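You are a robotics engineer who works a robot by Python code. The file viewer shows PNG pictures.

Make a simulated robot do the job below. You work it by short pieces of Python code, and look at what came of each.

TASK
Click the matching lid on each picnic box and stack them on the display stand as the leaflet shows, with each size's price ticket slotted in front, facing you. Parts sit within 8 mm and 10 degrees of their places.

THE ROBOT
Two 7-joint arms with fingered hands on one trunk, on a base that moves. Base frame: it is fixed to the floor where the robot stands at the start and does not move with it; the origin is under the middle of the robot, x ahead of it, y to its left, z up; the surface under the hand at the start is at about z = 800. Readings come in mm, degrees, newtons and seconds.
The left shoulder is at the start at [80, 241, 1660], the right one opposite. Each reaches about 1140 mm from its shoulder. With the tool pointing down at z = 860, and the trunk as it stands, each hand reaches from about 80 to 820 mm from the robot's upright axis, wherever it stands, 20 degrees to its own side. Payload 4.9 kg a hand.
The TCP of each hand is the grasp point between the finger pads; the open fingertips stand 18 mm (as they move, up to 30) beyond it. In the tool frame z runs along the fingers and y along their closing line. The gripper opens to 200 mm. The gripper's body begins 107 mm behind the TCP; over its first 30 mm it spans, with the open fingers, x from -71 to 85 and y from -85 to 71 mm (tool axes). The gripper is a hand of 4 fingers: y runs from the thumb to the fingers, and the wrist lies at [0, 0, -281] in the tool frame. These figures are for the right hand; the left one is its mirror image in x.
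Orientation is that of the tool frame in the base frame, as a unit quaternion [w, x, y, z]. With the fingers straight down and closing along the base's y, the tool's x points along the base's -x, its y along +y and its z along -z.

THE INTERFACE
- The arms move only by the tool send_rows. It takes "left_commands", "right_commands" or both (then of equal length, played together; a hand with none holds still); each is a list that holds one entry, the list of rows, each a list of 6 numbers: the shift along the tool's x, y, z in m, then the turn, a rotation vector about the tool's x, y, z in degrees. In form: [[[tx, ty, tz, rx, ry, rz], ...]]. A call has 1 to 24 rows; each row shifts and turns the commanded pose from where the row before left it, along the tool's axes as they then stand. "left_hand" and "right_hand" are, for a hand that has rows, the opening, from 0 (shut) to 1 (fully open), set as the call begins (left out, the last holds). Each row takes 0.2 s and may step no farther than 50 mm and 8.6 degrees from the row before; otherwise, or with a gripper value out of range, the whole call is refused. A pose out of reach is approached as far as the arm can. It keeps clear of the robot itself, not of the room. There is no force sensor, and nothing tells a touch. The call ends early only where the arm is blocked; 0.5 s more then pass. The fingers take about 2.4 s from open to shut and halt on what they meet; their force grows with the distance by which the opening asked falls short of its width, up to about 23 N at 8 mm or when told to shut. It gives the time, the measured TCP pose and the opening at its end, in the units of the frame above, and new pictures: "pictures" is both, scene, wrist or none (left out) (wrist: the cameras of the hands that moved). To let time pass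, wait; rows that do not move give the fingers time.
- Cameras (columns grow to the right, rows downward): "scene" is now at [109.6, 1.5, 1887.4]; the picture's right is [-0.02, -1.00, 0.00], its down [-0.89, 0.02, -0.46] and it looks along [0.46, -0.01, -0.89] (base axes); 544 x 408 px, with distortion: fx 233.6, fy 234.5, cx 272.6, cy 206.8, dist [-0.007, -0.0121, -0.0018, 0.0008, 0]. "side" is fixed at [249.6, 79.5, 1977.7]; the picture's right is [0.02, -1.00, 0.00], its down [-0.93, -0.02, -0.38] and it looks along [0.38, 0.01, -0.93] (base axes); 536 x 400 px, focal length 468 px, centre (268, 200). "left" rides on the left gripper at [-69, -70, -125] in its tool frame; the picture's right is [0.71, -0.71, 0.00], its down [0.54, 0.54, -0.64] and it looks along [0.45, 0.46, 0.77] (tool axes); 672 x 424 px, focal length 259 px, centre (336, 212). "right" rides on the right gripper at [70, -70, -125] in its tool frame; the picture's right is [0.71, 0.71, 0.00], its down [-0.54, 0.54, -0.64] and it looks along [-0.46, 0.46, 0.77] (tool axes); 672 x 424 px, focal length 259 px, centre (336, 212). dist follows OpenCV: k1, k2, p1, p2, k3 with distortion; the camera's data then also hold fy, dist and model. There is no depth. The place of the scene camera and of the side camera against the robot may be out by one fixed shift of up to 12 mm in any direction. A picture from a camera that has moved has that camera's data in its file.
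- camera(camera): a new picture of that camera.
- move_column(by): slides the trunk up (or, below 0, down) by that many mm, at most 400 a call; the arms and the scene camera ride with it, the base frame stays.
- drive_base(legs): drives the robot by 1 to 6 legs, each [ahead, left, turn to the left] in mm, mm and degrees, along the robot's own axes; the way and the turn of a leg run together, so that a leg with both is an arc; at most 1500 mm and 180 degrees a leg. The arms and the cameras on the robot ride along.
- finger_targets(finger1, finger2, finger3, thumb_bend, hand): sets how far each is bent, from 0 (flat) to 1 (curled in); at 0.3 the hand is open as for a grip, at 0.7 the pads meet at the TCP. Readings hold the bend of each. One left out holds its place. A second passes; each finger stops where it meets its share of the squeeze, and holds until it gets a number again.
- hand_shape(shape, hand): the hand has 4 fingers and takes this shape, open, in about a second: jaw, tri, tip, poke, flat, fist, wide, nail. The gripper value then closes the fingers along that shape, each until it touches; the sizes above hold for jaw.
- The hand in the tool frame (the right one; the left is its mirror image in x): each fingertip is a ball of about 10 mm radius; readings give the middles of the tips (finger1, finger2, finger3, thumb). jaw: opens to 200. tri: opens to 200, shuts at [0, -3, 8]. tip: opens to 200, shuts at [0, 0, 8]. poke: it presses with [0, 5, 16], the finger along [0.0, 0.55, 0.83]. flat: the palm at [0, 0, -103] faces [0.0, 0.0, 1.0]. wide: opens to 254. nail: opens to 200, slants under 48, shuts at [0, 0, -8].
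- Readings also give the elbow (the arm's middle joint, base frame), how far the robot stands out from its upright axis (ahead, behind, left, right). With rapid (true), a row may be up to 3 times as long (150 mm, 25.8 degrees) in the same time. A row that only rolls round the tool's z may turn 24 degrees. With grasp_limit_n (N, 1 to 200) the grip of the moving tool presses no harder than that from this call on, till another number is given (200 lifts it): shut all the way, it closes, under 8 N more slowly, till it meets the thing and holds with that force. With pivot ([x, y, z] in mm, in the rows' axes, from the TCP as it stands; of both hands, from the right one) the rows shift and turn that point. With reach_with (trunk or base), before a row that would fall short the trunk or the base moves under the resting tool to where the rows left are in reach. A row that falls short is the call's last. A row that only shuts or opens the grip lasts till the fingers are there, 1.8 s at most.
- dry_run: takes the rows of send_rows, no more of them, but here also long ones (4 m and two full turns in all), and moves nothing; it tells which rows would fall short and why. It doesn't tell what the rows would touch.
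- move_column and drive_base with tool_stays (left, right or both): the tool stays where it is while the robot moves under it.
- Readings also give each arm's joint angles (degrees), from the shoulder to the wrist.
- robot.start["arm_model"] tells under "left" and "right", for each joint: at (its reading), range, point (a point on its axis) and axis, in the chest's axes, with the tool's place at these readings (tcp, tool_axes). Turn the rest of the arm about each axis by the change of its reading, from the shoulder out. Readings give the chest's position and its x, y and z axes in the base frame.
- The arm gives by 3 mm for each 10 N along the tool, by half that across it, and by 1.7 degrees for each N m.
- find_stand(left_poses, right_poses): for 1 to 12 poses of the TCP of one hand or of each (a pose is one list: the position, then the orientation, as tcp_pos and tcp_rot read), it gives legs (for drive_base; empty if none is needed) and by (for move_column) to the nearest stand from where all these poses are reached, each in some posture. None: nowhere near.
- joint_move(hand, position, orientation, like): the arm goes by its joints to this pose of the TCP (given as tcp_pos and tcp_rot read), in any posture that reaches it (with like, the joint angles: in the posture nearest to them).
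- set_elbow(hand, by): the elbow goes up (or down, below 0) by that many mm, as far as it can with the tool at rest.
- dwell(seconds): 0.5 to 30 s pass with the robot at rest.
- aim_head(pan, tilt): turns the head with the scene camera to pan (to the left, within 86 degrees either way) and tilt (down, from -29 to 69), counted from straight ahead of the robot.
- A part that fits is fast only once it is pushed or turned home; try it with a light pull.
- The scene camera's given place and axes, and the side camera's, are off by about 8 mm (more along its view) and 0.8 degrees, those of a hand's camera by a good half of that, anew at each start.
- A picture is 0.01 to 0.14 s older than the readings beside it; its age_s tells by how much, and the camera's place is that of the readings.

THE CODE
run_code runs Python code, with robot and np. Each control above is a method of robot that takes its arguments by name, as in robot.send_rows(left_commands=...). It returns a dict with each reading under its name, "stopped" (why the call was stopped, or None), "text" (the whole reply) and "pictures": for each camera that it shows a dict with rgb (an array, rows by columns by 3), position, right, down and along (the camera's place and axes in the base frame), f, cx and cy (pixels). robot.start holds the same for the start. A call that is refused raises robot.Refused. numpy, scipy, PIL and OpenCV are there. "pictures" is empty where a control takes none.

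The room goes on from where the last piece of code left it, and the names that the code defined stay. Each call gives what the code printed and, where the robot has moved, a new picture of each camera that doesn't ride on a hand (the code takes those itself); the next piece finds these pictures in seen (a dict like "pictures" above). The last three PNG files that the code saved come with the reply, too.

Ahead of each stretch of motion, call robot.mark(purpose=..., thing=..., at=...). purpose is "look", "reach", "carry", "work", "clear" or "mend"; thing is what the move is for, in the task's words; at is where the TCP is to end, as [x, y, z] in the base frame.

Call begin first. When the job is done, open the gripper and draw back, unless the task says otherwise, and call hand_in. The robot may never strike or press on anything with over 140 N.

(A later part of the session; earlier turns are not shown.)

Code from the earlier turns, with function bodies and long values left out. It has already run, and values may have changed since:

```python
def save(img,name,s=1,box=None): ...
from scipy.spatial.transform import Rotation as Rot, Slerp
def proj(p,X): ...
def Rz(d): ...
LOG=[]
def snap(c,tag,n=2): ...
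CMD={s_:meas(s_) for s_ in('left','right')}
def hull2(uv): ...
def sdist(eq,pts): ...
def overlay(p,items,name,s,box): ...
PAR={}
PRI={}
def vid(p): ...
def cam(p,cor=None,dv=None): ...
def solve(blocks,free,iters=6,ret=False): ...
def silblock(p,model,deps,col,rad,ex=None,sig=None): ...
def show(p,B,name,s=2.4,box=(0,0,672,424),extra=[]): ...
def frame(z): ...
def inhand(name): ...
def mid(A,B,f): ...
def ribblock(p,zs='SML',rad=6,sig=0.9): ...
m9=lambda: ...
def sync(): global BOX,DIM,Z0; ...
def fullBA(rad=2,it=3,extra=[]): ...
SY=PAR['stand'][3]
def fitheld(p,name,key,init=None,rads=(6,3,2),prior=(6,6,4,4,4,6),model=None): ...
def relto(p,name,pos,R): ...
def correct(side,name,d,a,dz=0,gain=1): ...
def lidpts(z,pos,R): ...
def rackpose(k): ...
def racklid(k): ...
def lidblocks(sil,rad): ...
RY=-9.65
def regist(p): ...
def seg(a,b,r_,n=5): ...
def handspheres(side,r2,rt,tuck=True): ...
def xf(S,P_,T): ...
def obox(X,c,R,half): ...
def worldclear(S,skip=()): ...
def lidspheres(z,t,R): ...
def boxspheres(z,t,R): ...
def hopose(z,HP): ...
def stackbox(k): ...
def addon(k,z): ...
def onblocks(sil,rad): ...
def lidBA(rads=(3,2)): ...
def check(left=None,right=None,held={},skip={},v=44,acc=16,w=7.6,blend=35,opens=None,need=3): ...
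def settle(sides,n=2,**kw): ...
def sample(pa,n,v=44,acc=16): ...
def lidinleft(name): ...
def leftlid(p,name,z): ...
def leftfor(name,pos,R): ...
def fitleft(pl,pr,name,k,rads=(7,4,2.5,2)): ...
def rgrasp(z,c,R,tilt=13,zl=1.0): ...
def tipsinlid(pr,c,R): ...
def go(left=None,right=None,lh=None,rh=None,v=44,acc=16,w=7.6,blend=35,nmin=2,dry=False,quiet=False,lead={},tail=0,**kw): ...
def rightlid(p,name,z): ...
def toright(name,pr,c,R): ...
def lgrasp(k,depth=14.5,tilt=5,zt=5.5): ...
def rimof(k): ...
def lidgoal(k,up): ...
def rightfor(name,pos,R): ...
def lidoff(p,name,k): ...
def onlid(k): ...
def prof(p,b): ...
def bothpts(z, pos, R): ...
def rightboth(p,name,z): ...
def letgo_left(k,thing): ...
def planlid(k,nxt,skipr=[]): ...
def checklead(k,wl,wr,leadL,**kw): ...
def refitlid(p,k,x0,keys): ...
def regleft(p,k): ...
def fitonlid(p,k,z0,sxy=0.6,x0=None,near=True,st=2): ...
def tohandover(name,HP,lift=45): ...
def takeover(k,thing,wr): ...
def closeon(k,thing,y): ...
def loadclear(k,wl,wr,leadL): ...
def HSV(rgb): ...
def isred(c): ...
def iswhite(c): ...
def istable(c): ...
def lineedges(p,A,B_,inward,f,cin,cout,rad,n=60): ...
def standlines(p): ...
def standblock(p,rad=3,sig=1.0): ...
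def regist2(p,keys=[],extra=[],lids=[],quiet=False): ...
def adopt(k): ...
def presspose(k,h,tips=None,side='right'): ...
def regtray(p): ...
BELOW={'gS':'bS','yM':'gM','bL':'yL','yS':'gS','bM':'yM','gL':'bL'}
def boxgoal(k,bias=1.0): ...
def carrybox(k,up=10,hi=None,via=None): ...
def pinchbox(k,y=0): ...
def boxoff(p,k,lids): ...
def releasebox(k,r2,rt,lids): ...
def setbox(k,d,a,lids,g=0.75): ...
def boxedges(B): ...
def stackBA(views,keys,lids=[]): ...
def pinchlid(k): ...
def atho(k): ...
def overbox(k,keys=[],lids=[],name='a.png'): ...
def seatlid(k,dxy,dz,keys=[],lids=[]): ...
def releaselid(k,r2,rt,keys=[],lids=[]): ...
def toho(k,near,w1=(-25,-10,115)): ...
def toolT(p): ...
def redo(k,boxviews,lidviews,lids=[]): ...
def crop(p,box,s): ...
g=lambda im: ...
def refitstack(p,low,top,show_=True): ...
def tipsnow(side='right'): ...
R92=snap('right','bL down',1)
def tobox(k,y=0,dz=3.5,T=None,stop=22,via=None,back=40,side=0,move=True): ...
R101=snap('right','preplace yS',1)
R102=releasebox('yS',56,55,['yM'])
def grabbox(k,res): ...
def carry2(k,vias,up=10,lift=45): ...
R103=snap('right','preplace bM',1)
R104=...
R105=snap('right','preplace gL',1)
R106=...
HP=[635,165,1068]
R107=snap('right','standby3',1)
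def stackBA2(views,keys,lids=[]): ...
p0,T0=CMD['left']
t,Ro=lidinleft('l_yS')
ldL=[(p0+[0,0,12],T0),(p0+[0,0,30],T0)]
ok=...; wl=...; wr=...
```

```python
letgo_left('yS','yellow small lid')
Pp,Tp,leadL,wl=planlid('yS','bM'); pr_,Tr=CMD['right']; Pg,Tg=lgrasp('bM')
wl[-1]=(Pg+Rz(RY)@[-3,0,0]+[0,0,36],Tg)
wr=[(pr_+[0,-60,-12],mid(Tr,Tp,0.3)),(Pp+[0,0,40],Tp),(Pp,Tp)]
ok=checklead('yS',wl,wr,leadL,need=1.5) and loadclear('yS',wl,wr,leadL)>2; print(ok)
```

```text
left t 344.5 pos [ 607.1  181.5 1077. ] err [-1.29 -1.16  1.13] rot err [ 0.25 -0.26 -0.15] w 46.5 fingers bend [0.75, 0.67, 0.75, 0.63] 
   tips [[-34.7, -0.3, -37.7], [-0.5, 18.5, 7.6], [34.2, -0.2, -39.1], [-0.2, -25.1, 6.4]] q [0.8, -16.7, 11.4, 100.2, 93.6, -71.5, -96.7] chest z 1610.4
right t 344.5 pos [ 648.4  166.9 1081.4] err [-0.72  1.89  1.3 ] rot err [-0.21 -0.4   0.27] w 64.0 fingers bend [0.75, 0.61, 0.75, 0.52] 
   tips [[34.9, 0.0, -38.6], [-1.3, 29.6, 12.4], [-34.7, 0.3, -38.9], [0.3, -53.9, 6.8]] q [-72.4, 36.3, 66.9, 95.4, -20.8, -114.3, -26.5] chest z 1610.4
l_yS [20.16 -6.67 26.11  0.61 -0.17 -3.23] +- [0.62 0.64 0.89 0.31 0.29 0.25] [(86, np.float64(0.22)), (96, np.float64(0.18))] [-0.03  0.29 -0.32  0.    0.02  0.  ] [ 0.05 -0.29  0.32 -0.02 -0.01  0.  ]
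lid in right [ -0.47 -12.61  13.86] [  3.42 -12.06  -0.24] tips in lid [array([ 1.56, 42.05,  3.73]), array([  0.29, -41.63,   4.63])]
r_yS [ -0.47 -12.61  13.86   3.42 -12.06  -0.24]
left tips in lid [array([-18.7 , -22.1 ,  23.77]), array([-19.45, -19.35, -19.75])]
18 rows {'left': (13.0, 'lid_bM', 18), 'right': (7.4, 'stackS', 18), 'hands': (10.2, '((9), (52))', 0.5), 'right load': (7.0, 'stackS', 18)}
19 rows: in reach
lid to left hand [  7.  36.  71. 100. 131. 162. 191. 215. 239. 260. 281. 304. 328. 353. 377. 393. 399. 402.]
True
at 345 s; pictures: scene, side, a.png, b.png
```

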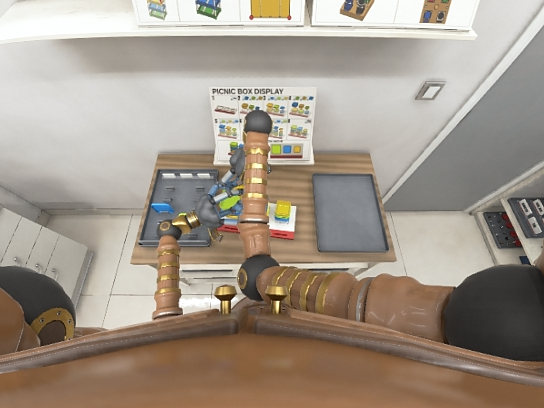

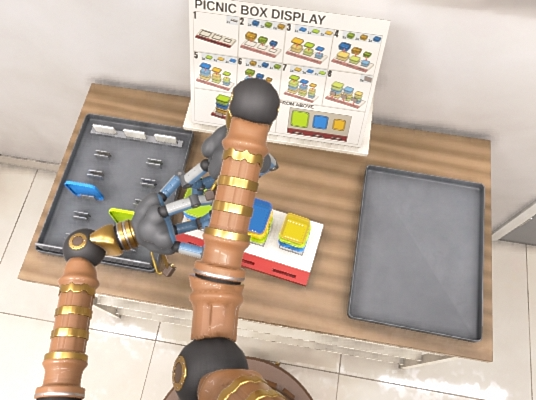

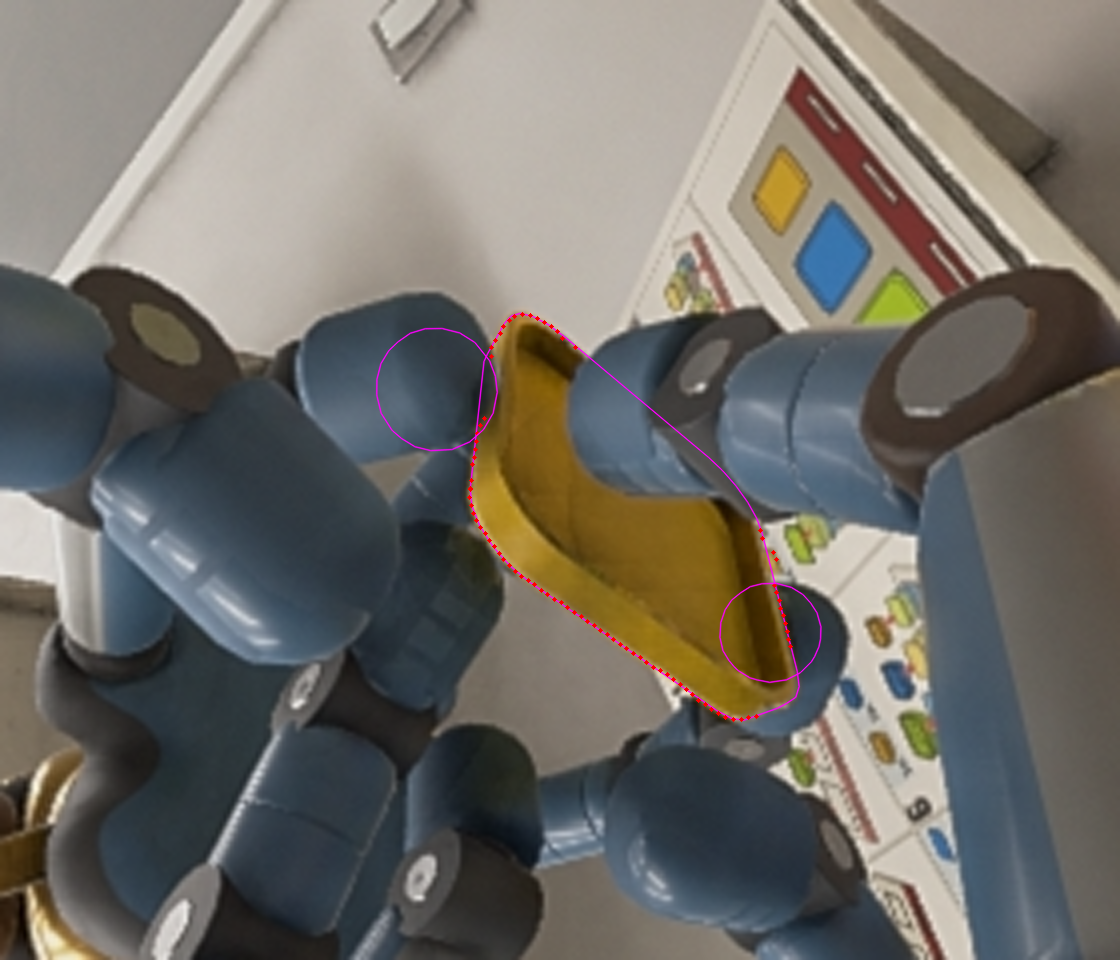

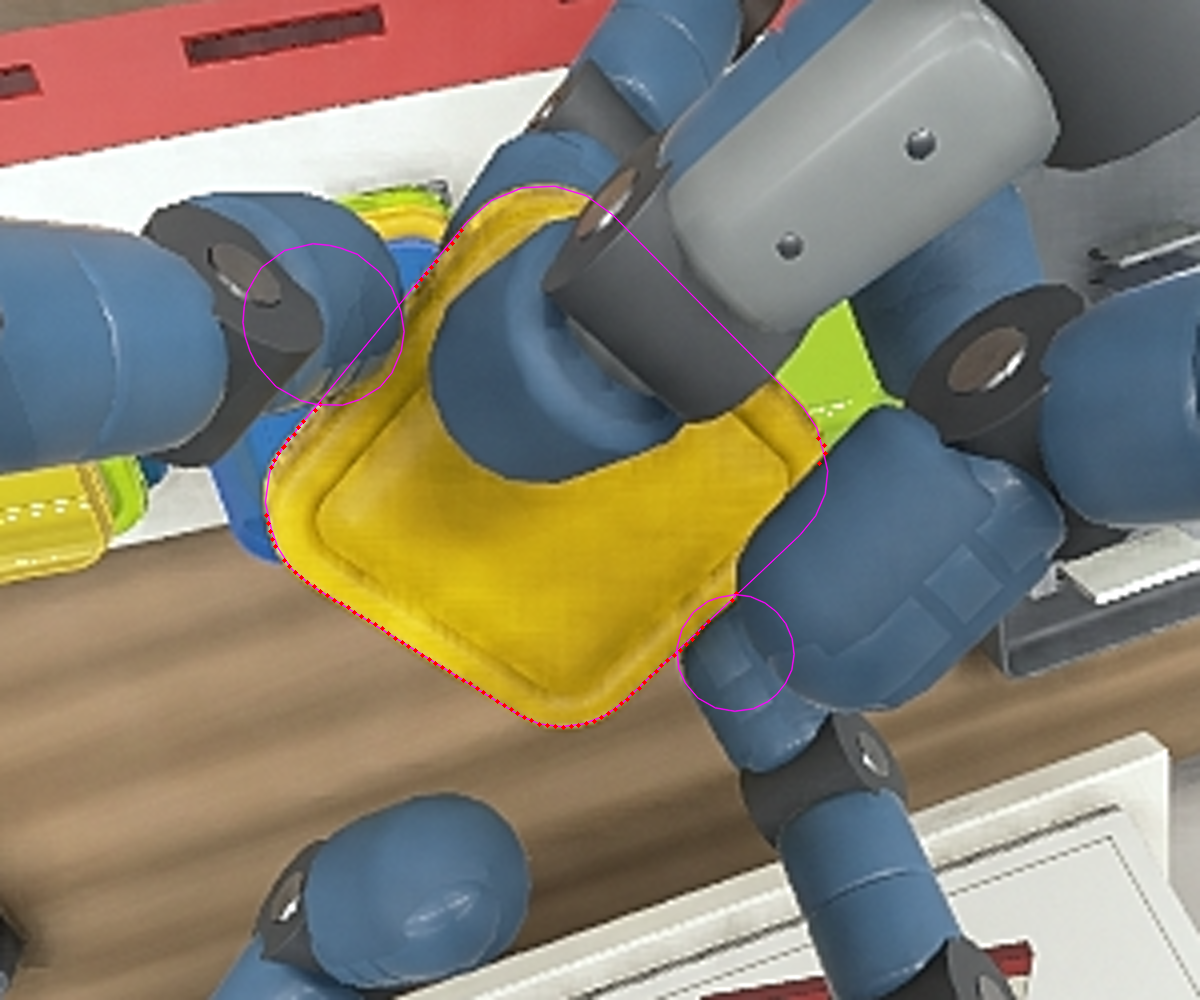

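```python
robot.mark(purpose='carry',thing='yellow small lid',at=(Pp-[0,0,13]).round().tolist())
go(left=wl,right=wr,lead={'left':leadL},blend=25,tail=2)
R108,d,a=overbox('yS',['bM'],['bS']); L85=snap('left','pre bM',1); B,e=regleft(L85,'bM'); show(L85,B,'b.png',2)
save(R108['rgb'],'c.png',6,(220,70,420,270))
```

```text
left t 349.0 pos [737.9 535.6 918.6] err [ 0.63 -4.88  2.22] rot err [-0.06 -0.36 -0.42] w 46.4 fingers bend [0.75, 0.66, 0.75, 0.63] 
   tips [[-34.7, -0.3, -37.7], [0.3, 19.4, 7.9], [34.2, -0.2, -39.1], [0.4, -24.0, 6.2]] q [4.4, 18.3, 24.5, 79.4, -9.9, -100.0, -29.3] chest z 1610.2
right t 349.0 pos [624.5   6.7 948. ] err [ 0.9  -0.76 -0.22] rot err [-0.4  -0.3   0.13] w 64.0 fingers bend [0.75, 0.61, 0.75, 0.52] 
   tips [[34.9, 0.0, -38.6], [-1.3, 29.6, 12.4], [-34.7, 0.3, -38.9], [0.3, -53.9, 6.8]] q [-84.7, 27.2, 94.8, 100.2, -15.1, -93.7, -3.2] chest z 1610.2
dv [ 1.51  0.05 -0.27 -0.04 -0.04  0.01] +- [0.25 0.21 0.23] [(45, 0.27), (150, 0.02), (28, 0.21)]
r_yS [ -0.63 -14.17  12.84   4.36 -13.52   0.35] change [-0.16 -1.55 -1.02  0.95 -1.46  0.6 ] 124 0.18
lid - rim [ 1.89  0.28 13.1 ] [-1.42  1.14 -0.45] tool-cmd [ 3.46  0.19 -0.17]
dv [ 1.81  0.05 -0.14  0.01 -0.09 -0.05] [(93, 0.16)] tool-cmd [ 5.39 -3.96  3.92] tips in lid [array([-62.87, -27.79,  27.85]), array([-68.13, -27.38, -15.26])]
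at 349 s; pictures: scene, side, a.png, b.png, c.png
```

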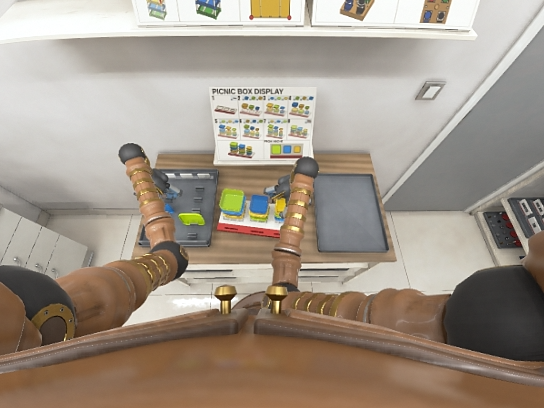

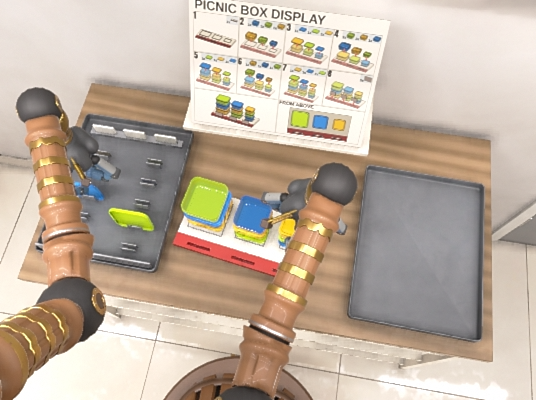

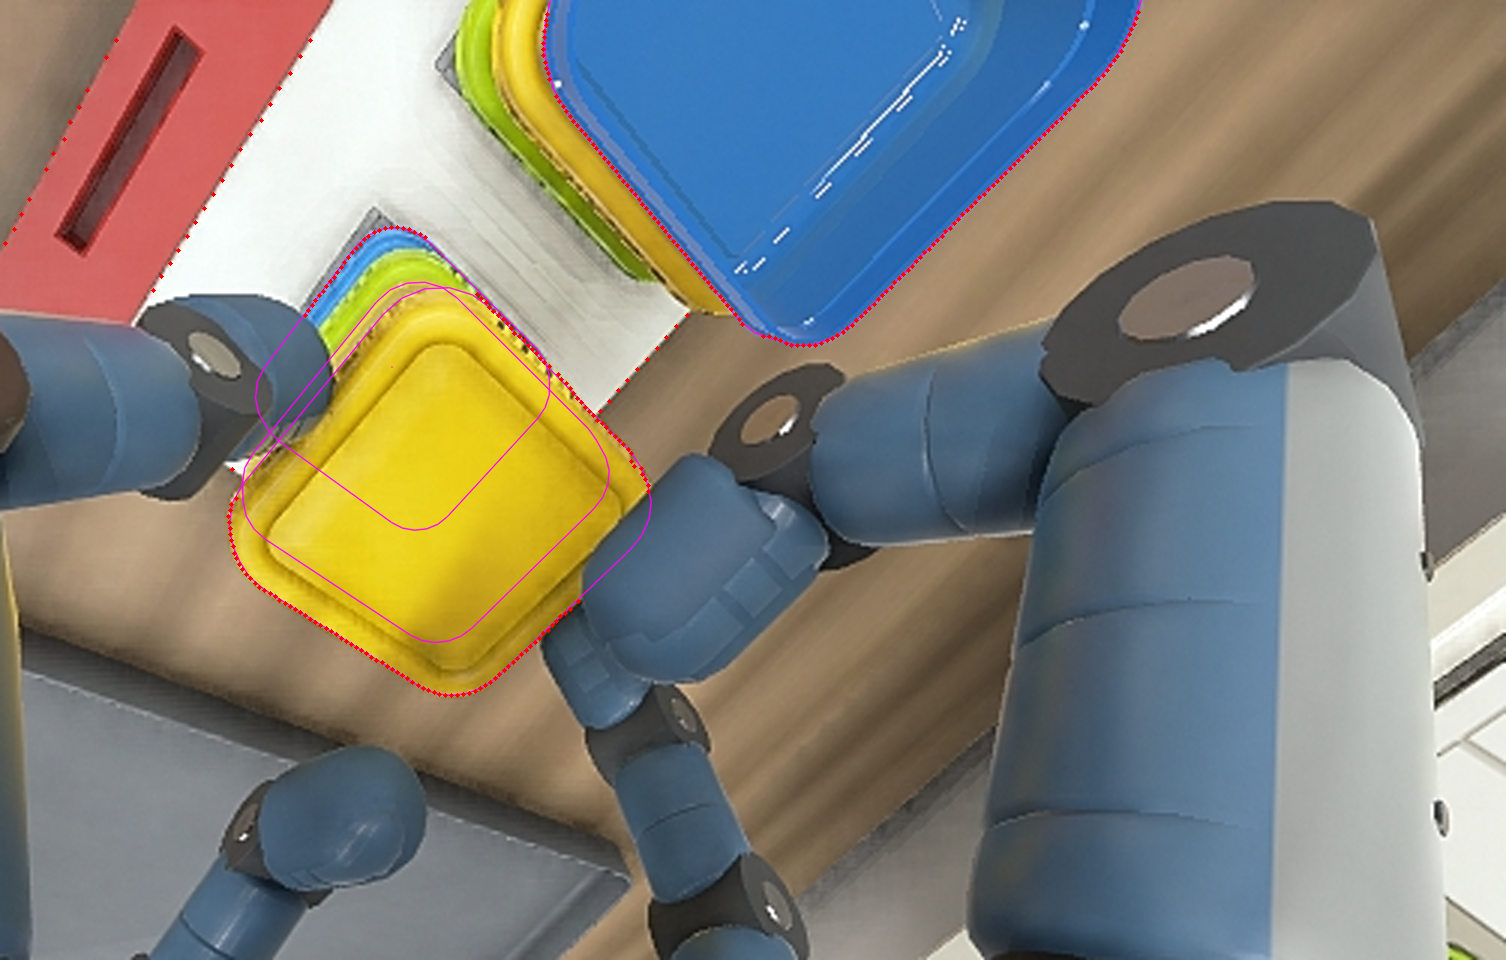

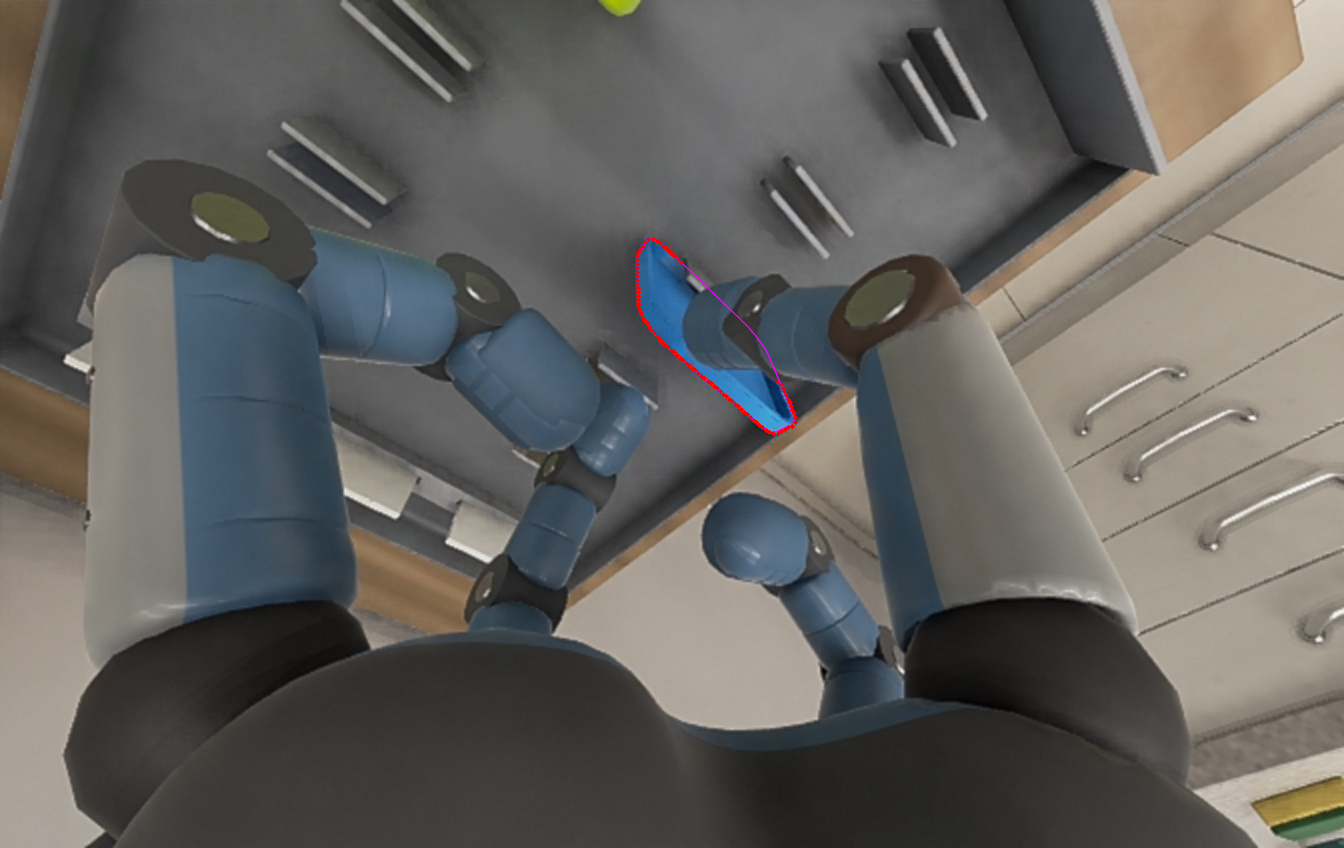

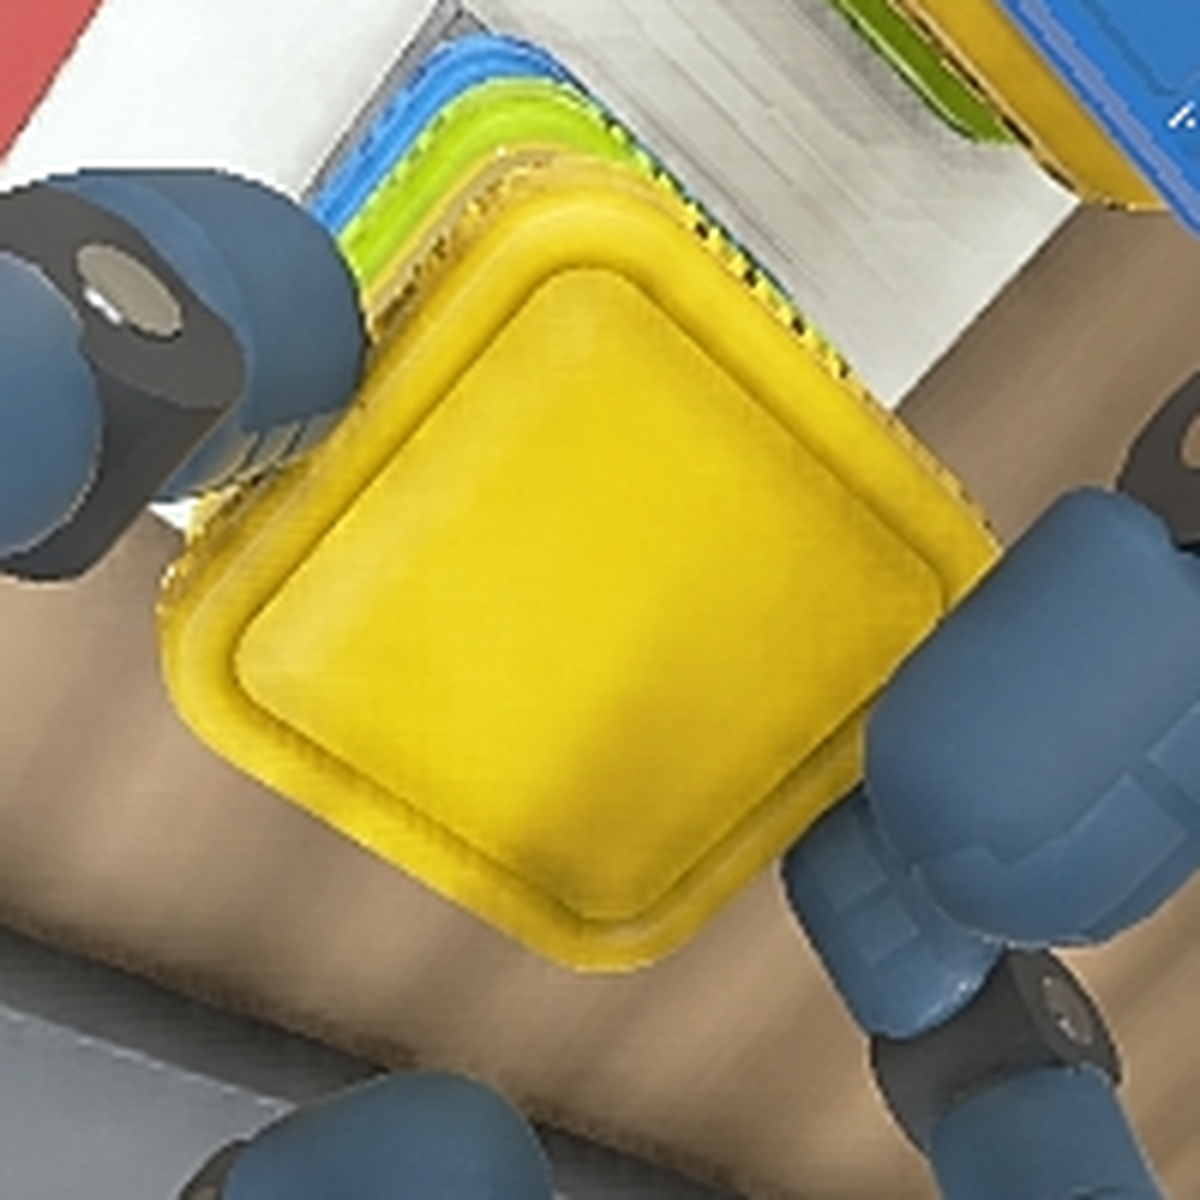

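```python
AIM=Rz(SY)@[-0.9,0.2,0]
def lidstep(k,d,a,zt,g=0.8,ga=0.8):
    p0,T0=CMD['right']; t,Ro=inhand('r_'+k); dR=Rot.from_rotvec(np.radians(-ga*np.array(a))).as_matrix(); T1=dR@T0
    c=p0+T0@t; c1=c-(d-AIM)*[g,g,0]+[0,0,zt-d[2]]; return c1-T1@t,T1
Pg,Tg=lgrasp('bM'); Pg=Pg+Rz(RY)@[-5.2,1.5,0]+[0,0,-2.2]
print(check(left=[(Pg,Tg)],skip={'left':['lid_bM']}))
go(left=[(Pg,Tg)],right=[lidstep('yS',d,a,7.2)],acc=8,v=14,tail=1)
R109,d,a=overbox('yS',['bM'],['bS']); save(R109['rgb'],'c.png',6,(220,70,420,270))
L86=snap('left','at bM',1); B,e=regleft(L86,'bM')
```

```text
3 rows {'left': (50.4, 'lid_gL', 3), 'hands': (353.2, '((72), (57))', 0.5)}
True
left t 350.3 pos [739.1 539.8 879.5] err [ 3.74 -2.52  1.32] rot err [-0.06 -0.36 -0.42] w 46.4 fingers bend [0.75, 0.66, 0.75, 0.63] 
   tips [[-34.7, -0.3, -37.7], [0.3, 19.4, 7.9], [34.2, -0.2, -39.1], [0.4, -24.0, 6.2]] q [5.3, 18.5, 24.6, 73.7, -9.9, -94.5, -29.4] chest z 1610.2
right t 350.3 pos [622.7   6.6 941.1] err [ 1.42 -0.81 -1.28] rot err [-0.25  0.09  0.19] w 64.0 fingers bend [0.75, 0.61, 0.75, 0.52] 
   tips [[34.9, 0.0, -38.6], [-1.3, 29.6, 12.4], [-34.7, 0.3, -38.9], [0.3, -53.9, 6.8]] q [-85.3, 26.8, 96.1, 99.8, -13.3, -92.9, -4.0] chest z 1610.2
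dv [ 1.08 -1.07  0.79 -0.07 -0.04 -0.02] +- [0.24 0.2  0.21] [(46, 0.28), (156, 0.07), (26, 0.17)]
r_yS [  0.17 -14.43  13.85   3.97 -11.82   0.06] change [ 0.8  -0.27  1.01 -0.39  1.7  -0.29] 129 0.14
lid - rim [0.69 1.05 6.09] [ 1.11 -0.42  0.18] tool-cmd [ 4.35 -0.19 -0.51]
dv [ 1.76  0.03  0.72  0.02 -0.06 -0.03] [(132, 0.14)] tool-cmd [ 7.19 -1.6   3.28] tips in lid [array([-23.99, -23.68,  26.92]), array([-29.36, -23.23, -16.18])]
at 350 s; pictures: scene, side, a.png, c.png
```

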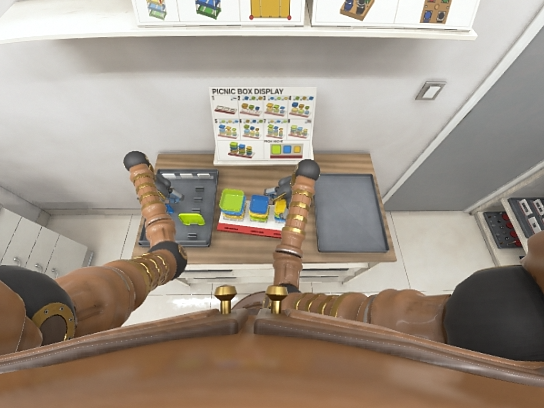

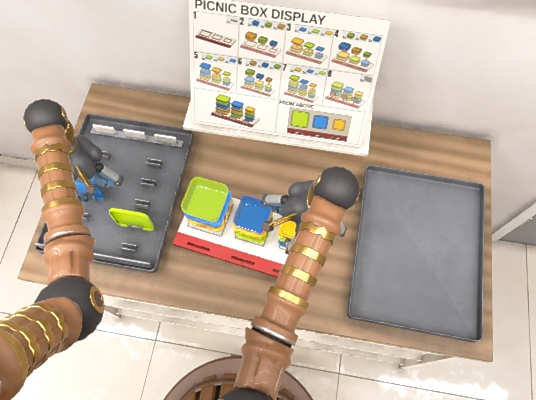

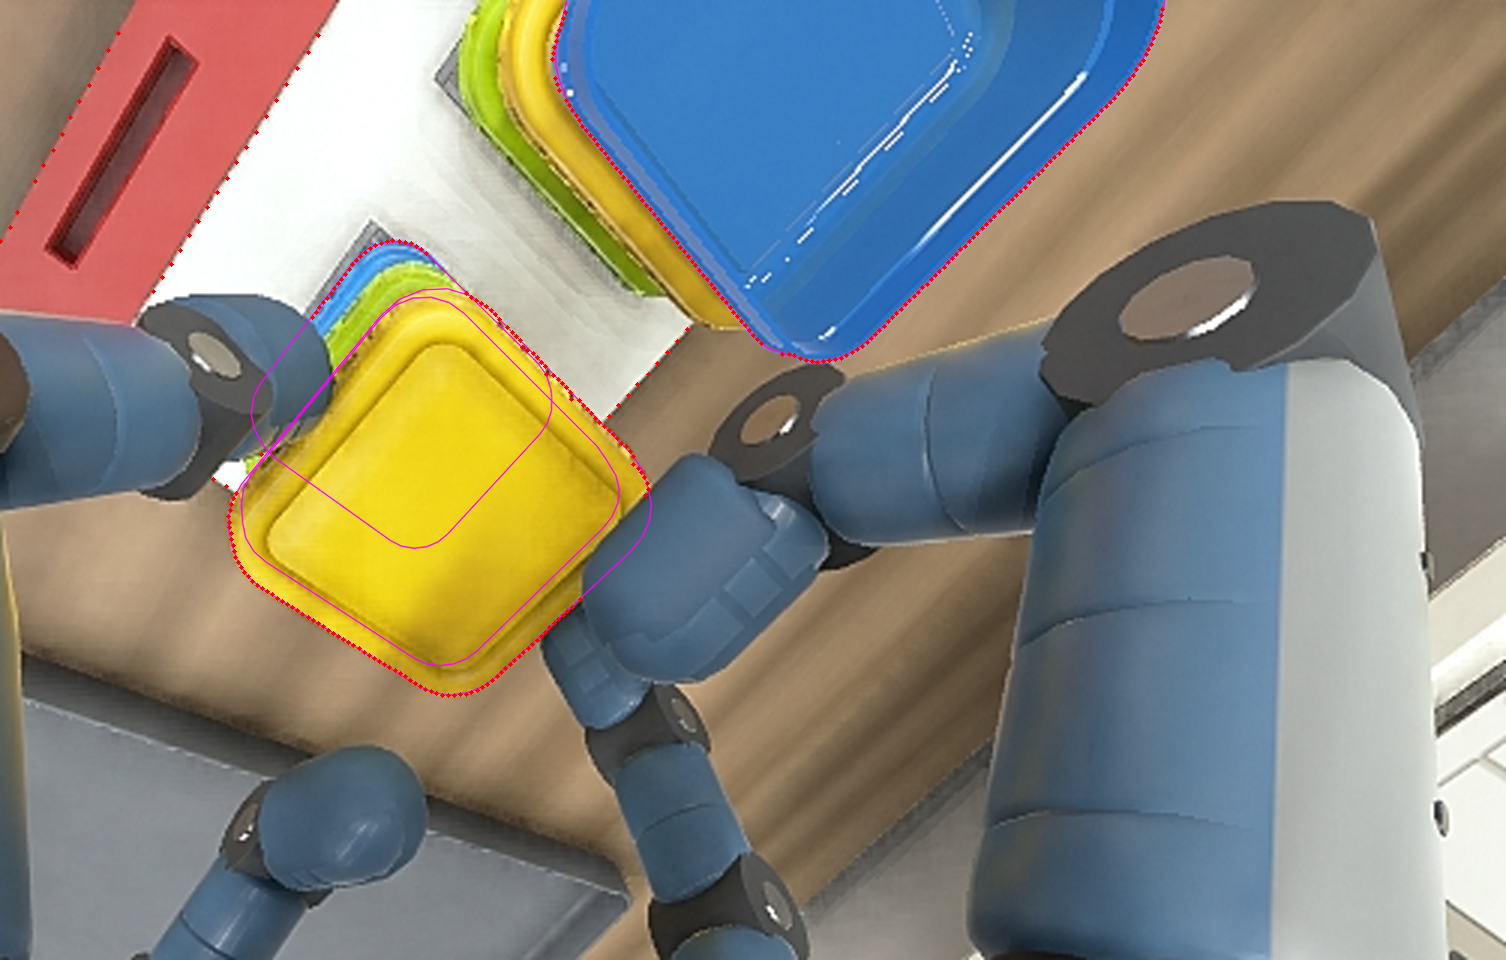

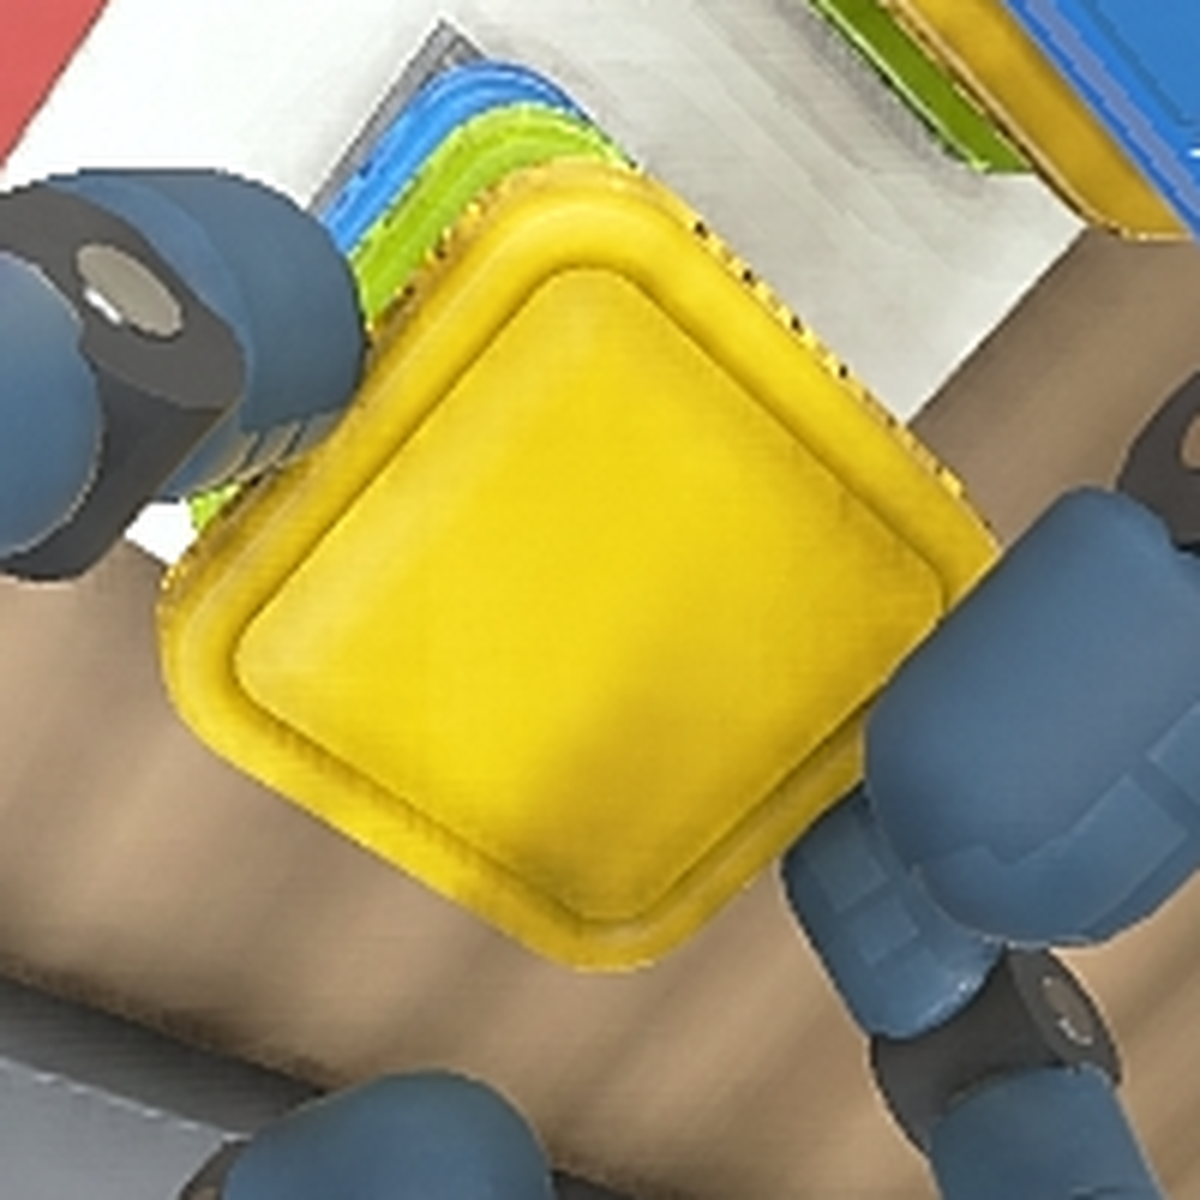

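```python
okL=pinchlid('bM')
def seatlid2(k,dxy,dz,keys=[],lids=[],yaw=0):
    p0,T0=CMD['right']; T1=Rz(yaw)@T0; t,_=inhand('r_'+k); p1=p0+T0@t-T1@t+[dxy[0],dxy[1],0]
    go(right=[(p1+[0,0,dz],T1)],lead={'right':[(p1,T1)]},acc=3,tail=1)
    p=snap('right','seat '+k,1); B=regist2(p,keys,lids=lids); b=fitonlid(p,k,0,sxy=3,near=False); _=tipsinlid(p,PAR['ol_'+k][:3],Rz(SY-90))
    show(p,B+[b],'a.png',4,(200,40,470,300),extra=[('hull',stackbox(k))]); x=PAR['ol_'+k]
    return x[2]-rimof(k)[0][2]<1.6 and np.abs(x[4:]).max()<2.2
robot.mark(purpose='carry',thing='yellow small lid',at=(CMD['right'][0]-[1,1,6]).round().tolist())
ok=seatlid2('yS',(-1.6,-0.6),-6.4,['bM'],['bS']); print(ok,okL)
```

```text
left t 352.0 pos [739.  539.8 879.4] err [ 3.64 -2.52  1.22] rot err [-0.06 -0.36 -0.42] w 42.1 fingers bend [0.75, 0.72, 0.75, 0.68] 
   tips [[-34.7, -0.3, -37.7], [-0.2, 4.6, 3.9], [34.2, -0.2, -39.1], [-0.1, -13.2, 5.1]] q [5.3, 18.5, 24.6, 73.7, -9.9, -94.5, -29.4] chest z 1610.2
l_bM [23.02 -4.87 30.99 -5.52 -1.27  0.51] +- [0.3  0.23 0.5  0.21 0.47 0.19] n 103 med res 0.2
right t 354.0 pos [620.7   9.3 934.4] err [ 1.02  2.49 -1.58] rot err [-0.47  0.22  0.12] w 63.9 fingers bend [0.75, 0.6, 0.75, 0.52] 
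   tips [[34.9, 0.0, -38.6], [-0.1, 31.2, 12.0], [-34.7, 0.3, -38.9], [0.3, -53.9, 6.8]] q [-86.0, 26.6, 96.8, 99.3, -13.1, -92.2, -3.8] chest z 1610.2
dv [ 0.97  0.8  -0.57 -0.01 -0.03  0.04] +- [0.24 0.2  0.2 ] [(43, 0.26), (155, 0.03), (23, 0.21)]
lid on box yS [-1.53  1.56  0.29  0.28 -0.48  0.34] +- [0.15 0.11 0.33 0.3  0.89 0.6 ] 139 0.21
lid in right [ -1.55 -13.34  11.77] [  4.08 -12.93  -2.13] tips in lid [array([ 0.53, 44.45,  3.06]), array([ -2.51, -40.75,   2.55])]
True True
at 354 s; pictures: scene, side, c.png, a.png
```

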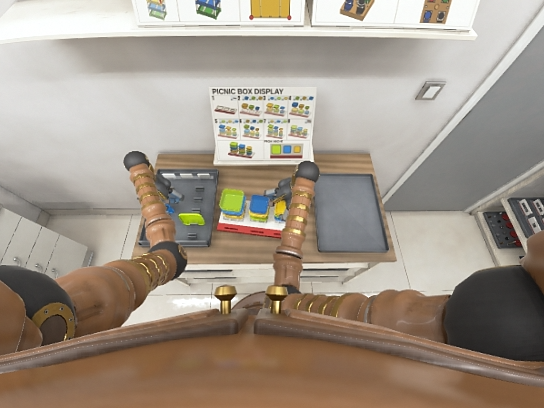

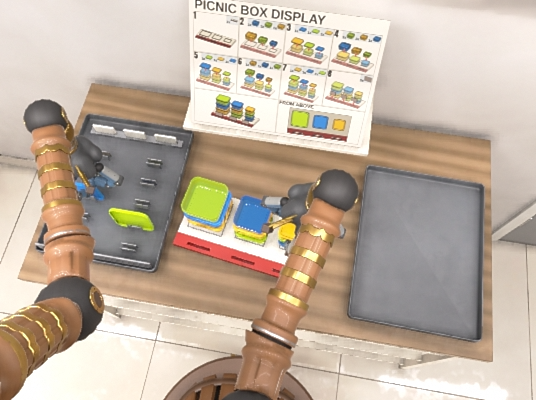

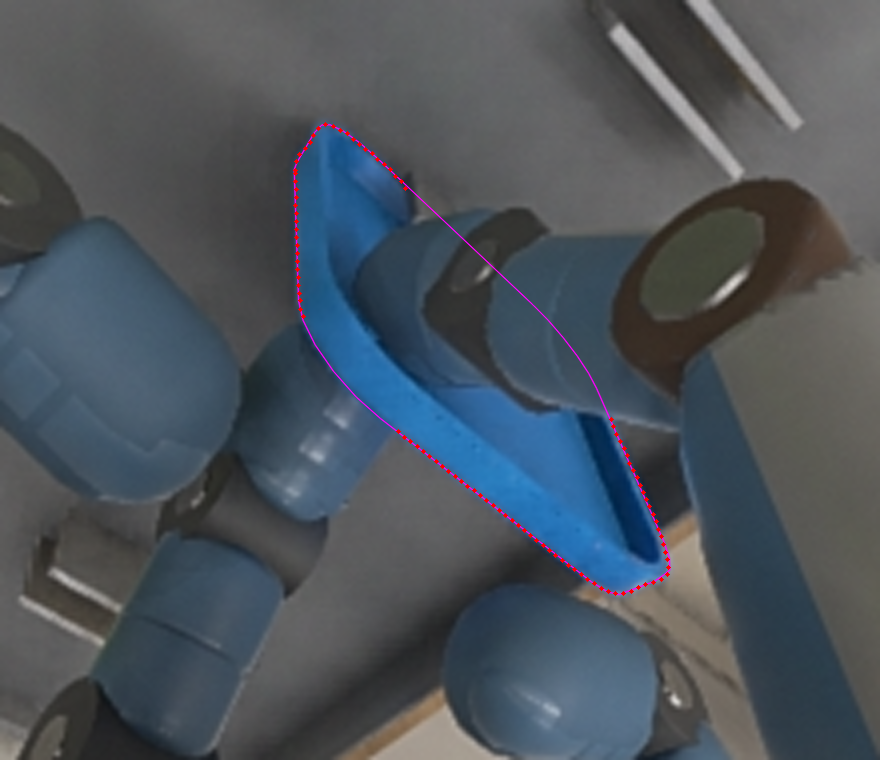

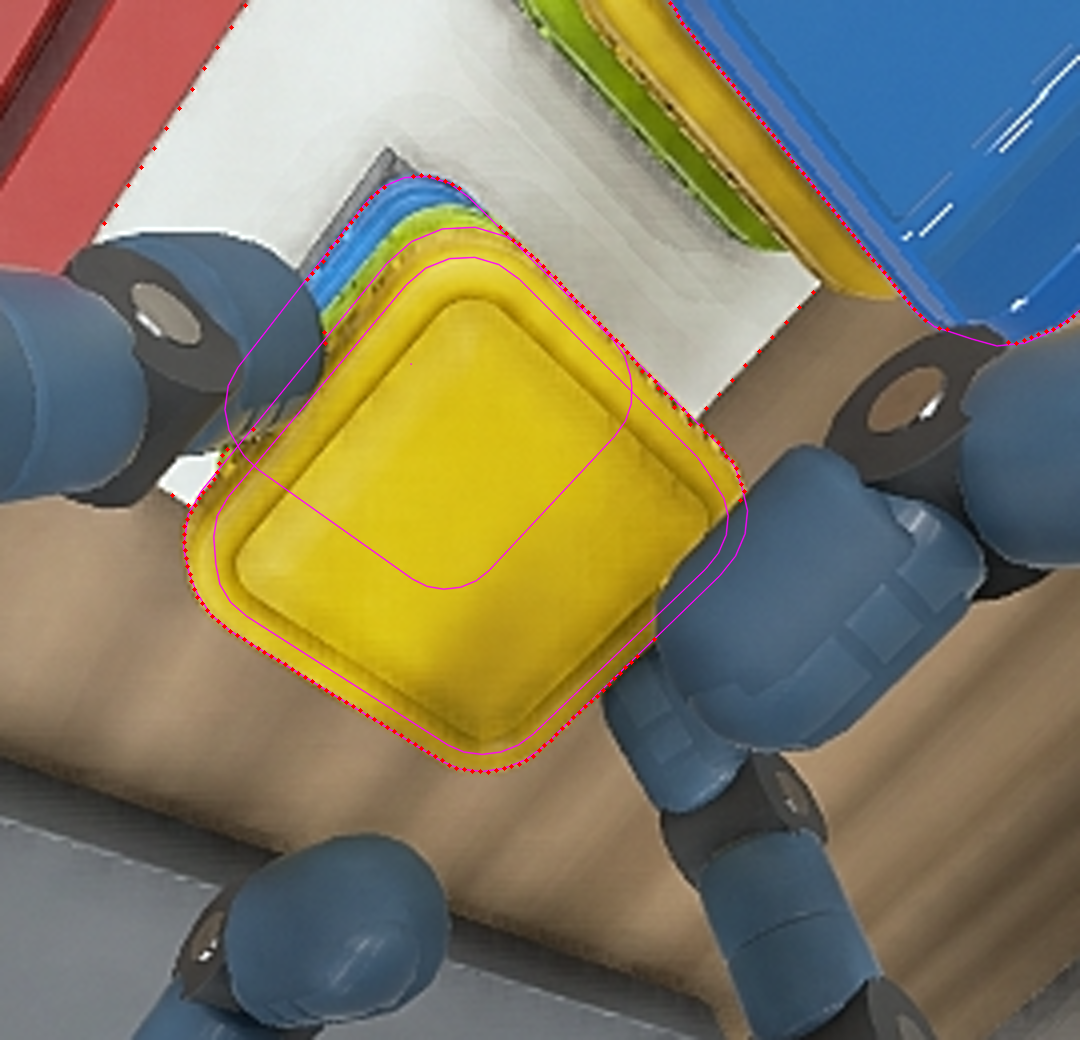

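```python
p0,T0=CMD['right']; robot.mark(purpose='carry',thing='yellow small lid',at=(p0+[3.3,-3,0]).round().tolist())
go(right=[(p0+[3.3,-3.0,0],T0)],nmin=2)
ok=releaselid('yS',49,63,['bM'],['bS']); print(ok)
if ok: ok,wr=toho('bM',['S'],(-20,-30,125))
print(ok)
```

```text
right t 354.7 pos [624.6   5.  935.1] err [ 1.62  1.19 -0.88] rot err [-0.47  0.22  0.12] w 63.9 fingers bend [0.75, 0.6, 0.75, 0.52] 
   tips [[34.9, 0.0, -38.6], [-0.1, 31.2, 12.0], [-34.7, 0.3, -38.9], [0.3, -53.9, 6.8]] q [-84.7, 26.6, 95.9, 98.8, -13.1, -92.3, -4.1] chest z 1610.2
right t 356.1 pos [624.3   5.  934.7] err [ 1.32  1.19 -1.28] rot err [-0.34  0.03  0.11] w 72.2 fingers bend [0.75, 0.55, 0.75, 0.48] 
   tips [[34.9, 0.0, -38.6], [0.0, 48.0, 9.7], [-34.7, 0.3, -38.9], [-0.1, -64.1, 9.2]] q [-84.9, 26.5, 96.0, 98.8, -13.0, -92.1, -4.0] chest z 1610.2
dv [ 0.89  0.13 -0.36 -0.05 -0.05  0.04] +- [0.26 0.19 0.22] [(41, 0.24), (154, 0.0), (35, 0.16)]
lid on box yS [-3.18  1.09  1.88  0.27 -1.78  0.74] +- [0.1  0.1  0.27 0.24 0.73 0.54] 179 0.26
lid in right [  0.57 -19.14  10.03] [  4.16 -12.92  -2.14] tips in lid [array([ 3.66, 66.88,  4.73]), array([ -1.19, -44.89,  -2.38])]
False
False
at 356 s; pictures: scene, side, a.png
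```

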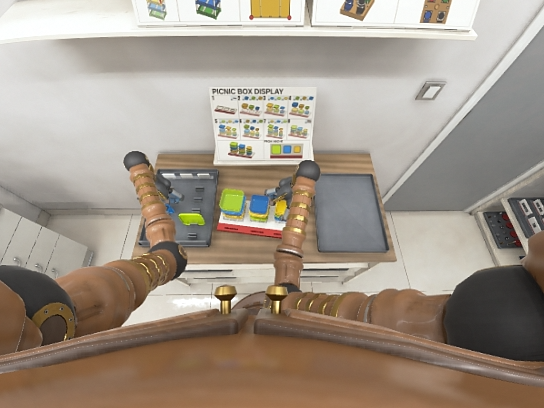

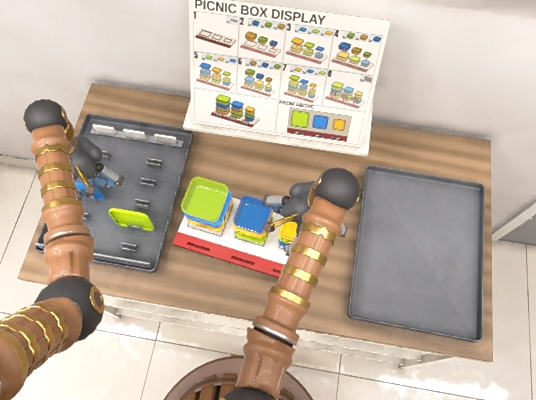

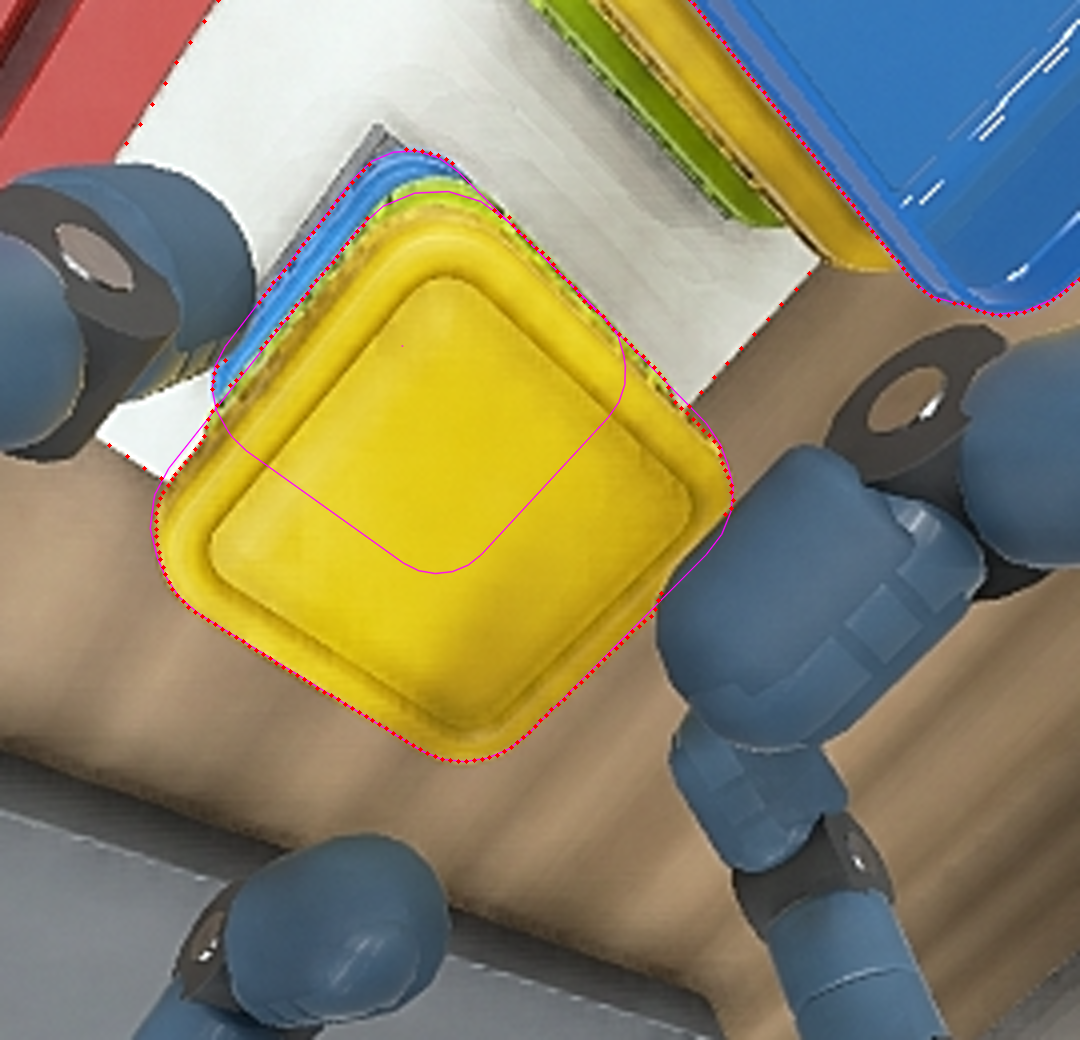

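```python
def fitfar(p,k,below,z0=0,sxy=4,st=2,sz=6,m=3.0):
    c,yaw=rimof(k); x=PAR['ol_'+k].copy(); x[2]=c[2]+z0; x[4:]=0; PAR['ol_'+k]=x; PRI['ol_'+k]=(x.copy(),np.array([sxy,sxy,sz,2,st,st]))
    eqs=[hull2(proj(cam(p),onlid(b_)))[1] for b_ in below]; ex=lambda E:np.any([sdist(eq,E)<m for eq in eqs],axis=0)
    for rad in(4,3,2):
        b=silblock(p,lambda:onlid(k),['ol_'+k],k[0],rad,ex=ex); sd=solve([b],['ol_'+k],6)
    print('lid',k,'off frame / over rim',PAR['ol_'+k]-np.r_[frame(k[1])[:2],c[2],SY,0,0],'+-',sd['ol_'+k],len(b[0].e),np.median(np.abs(b[0]())).round(2)); return b
p=LOG[-1]; b=fitfar(p,'yS',['gS','bS']); b=fitfar(p,'yS',['gS','bS'],st=.05,sz=.1)
show(p,[b],'a.png',6,(225,65,400,245),extra=[('hull',onlid('gS'))]); _=tipsinlid(p,PAR['ol_yS'][:3],Rz(SY-90))
save(p['rgb'],'b.png',6,(225,65,400,245))
```

```text
lid yS off frame / over rim [-2.72  1.8   0.55 -1.77 -0.13  0.24] +- [0.23 0.28 0.38 0.61 0.84 1.22] 111 0.16
lid yS off frame / over rim [-2.64  1.5   0.04 -1.5  -0.   -0.  ] +- [0.1  0.11 0.09 0.31 0.05 0.05] 112 0.21
lid in right [ -1.17 -17.95  11.61] [  4.16 -12.92  -2.14] tips in lid [array([ 2.26, 65.62,  6.58]), array([ -2.59, -46.15,  -0.54])]
at 356 s; pictures: a.png, b.png
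```

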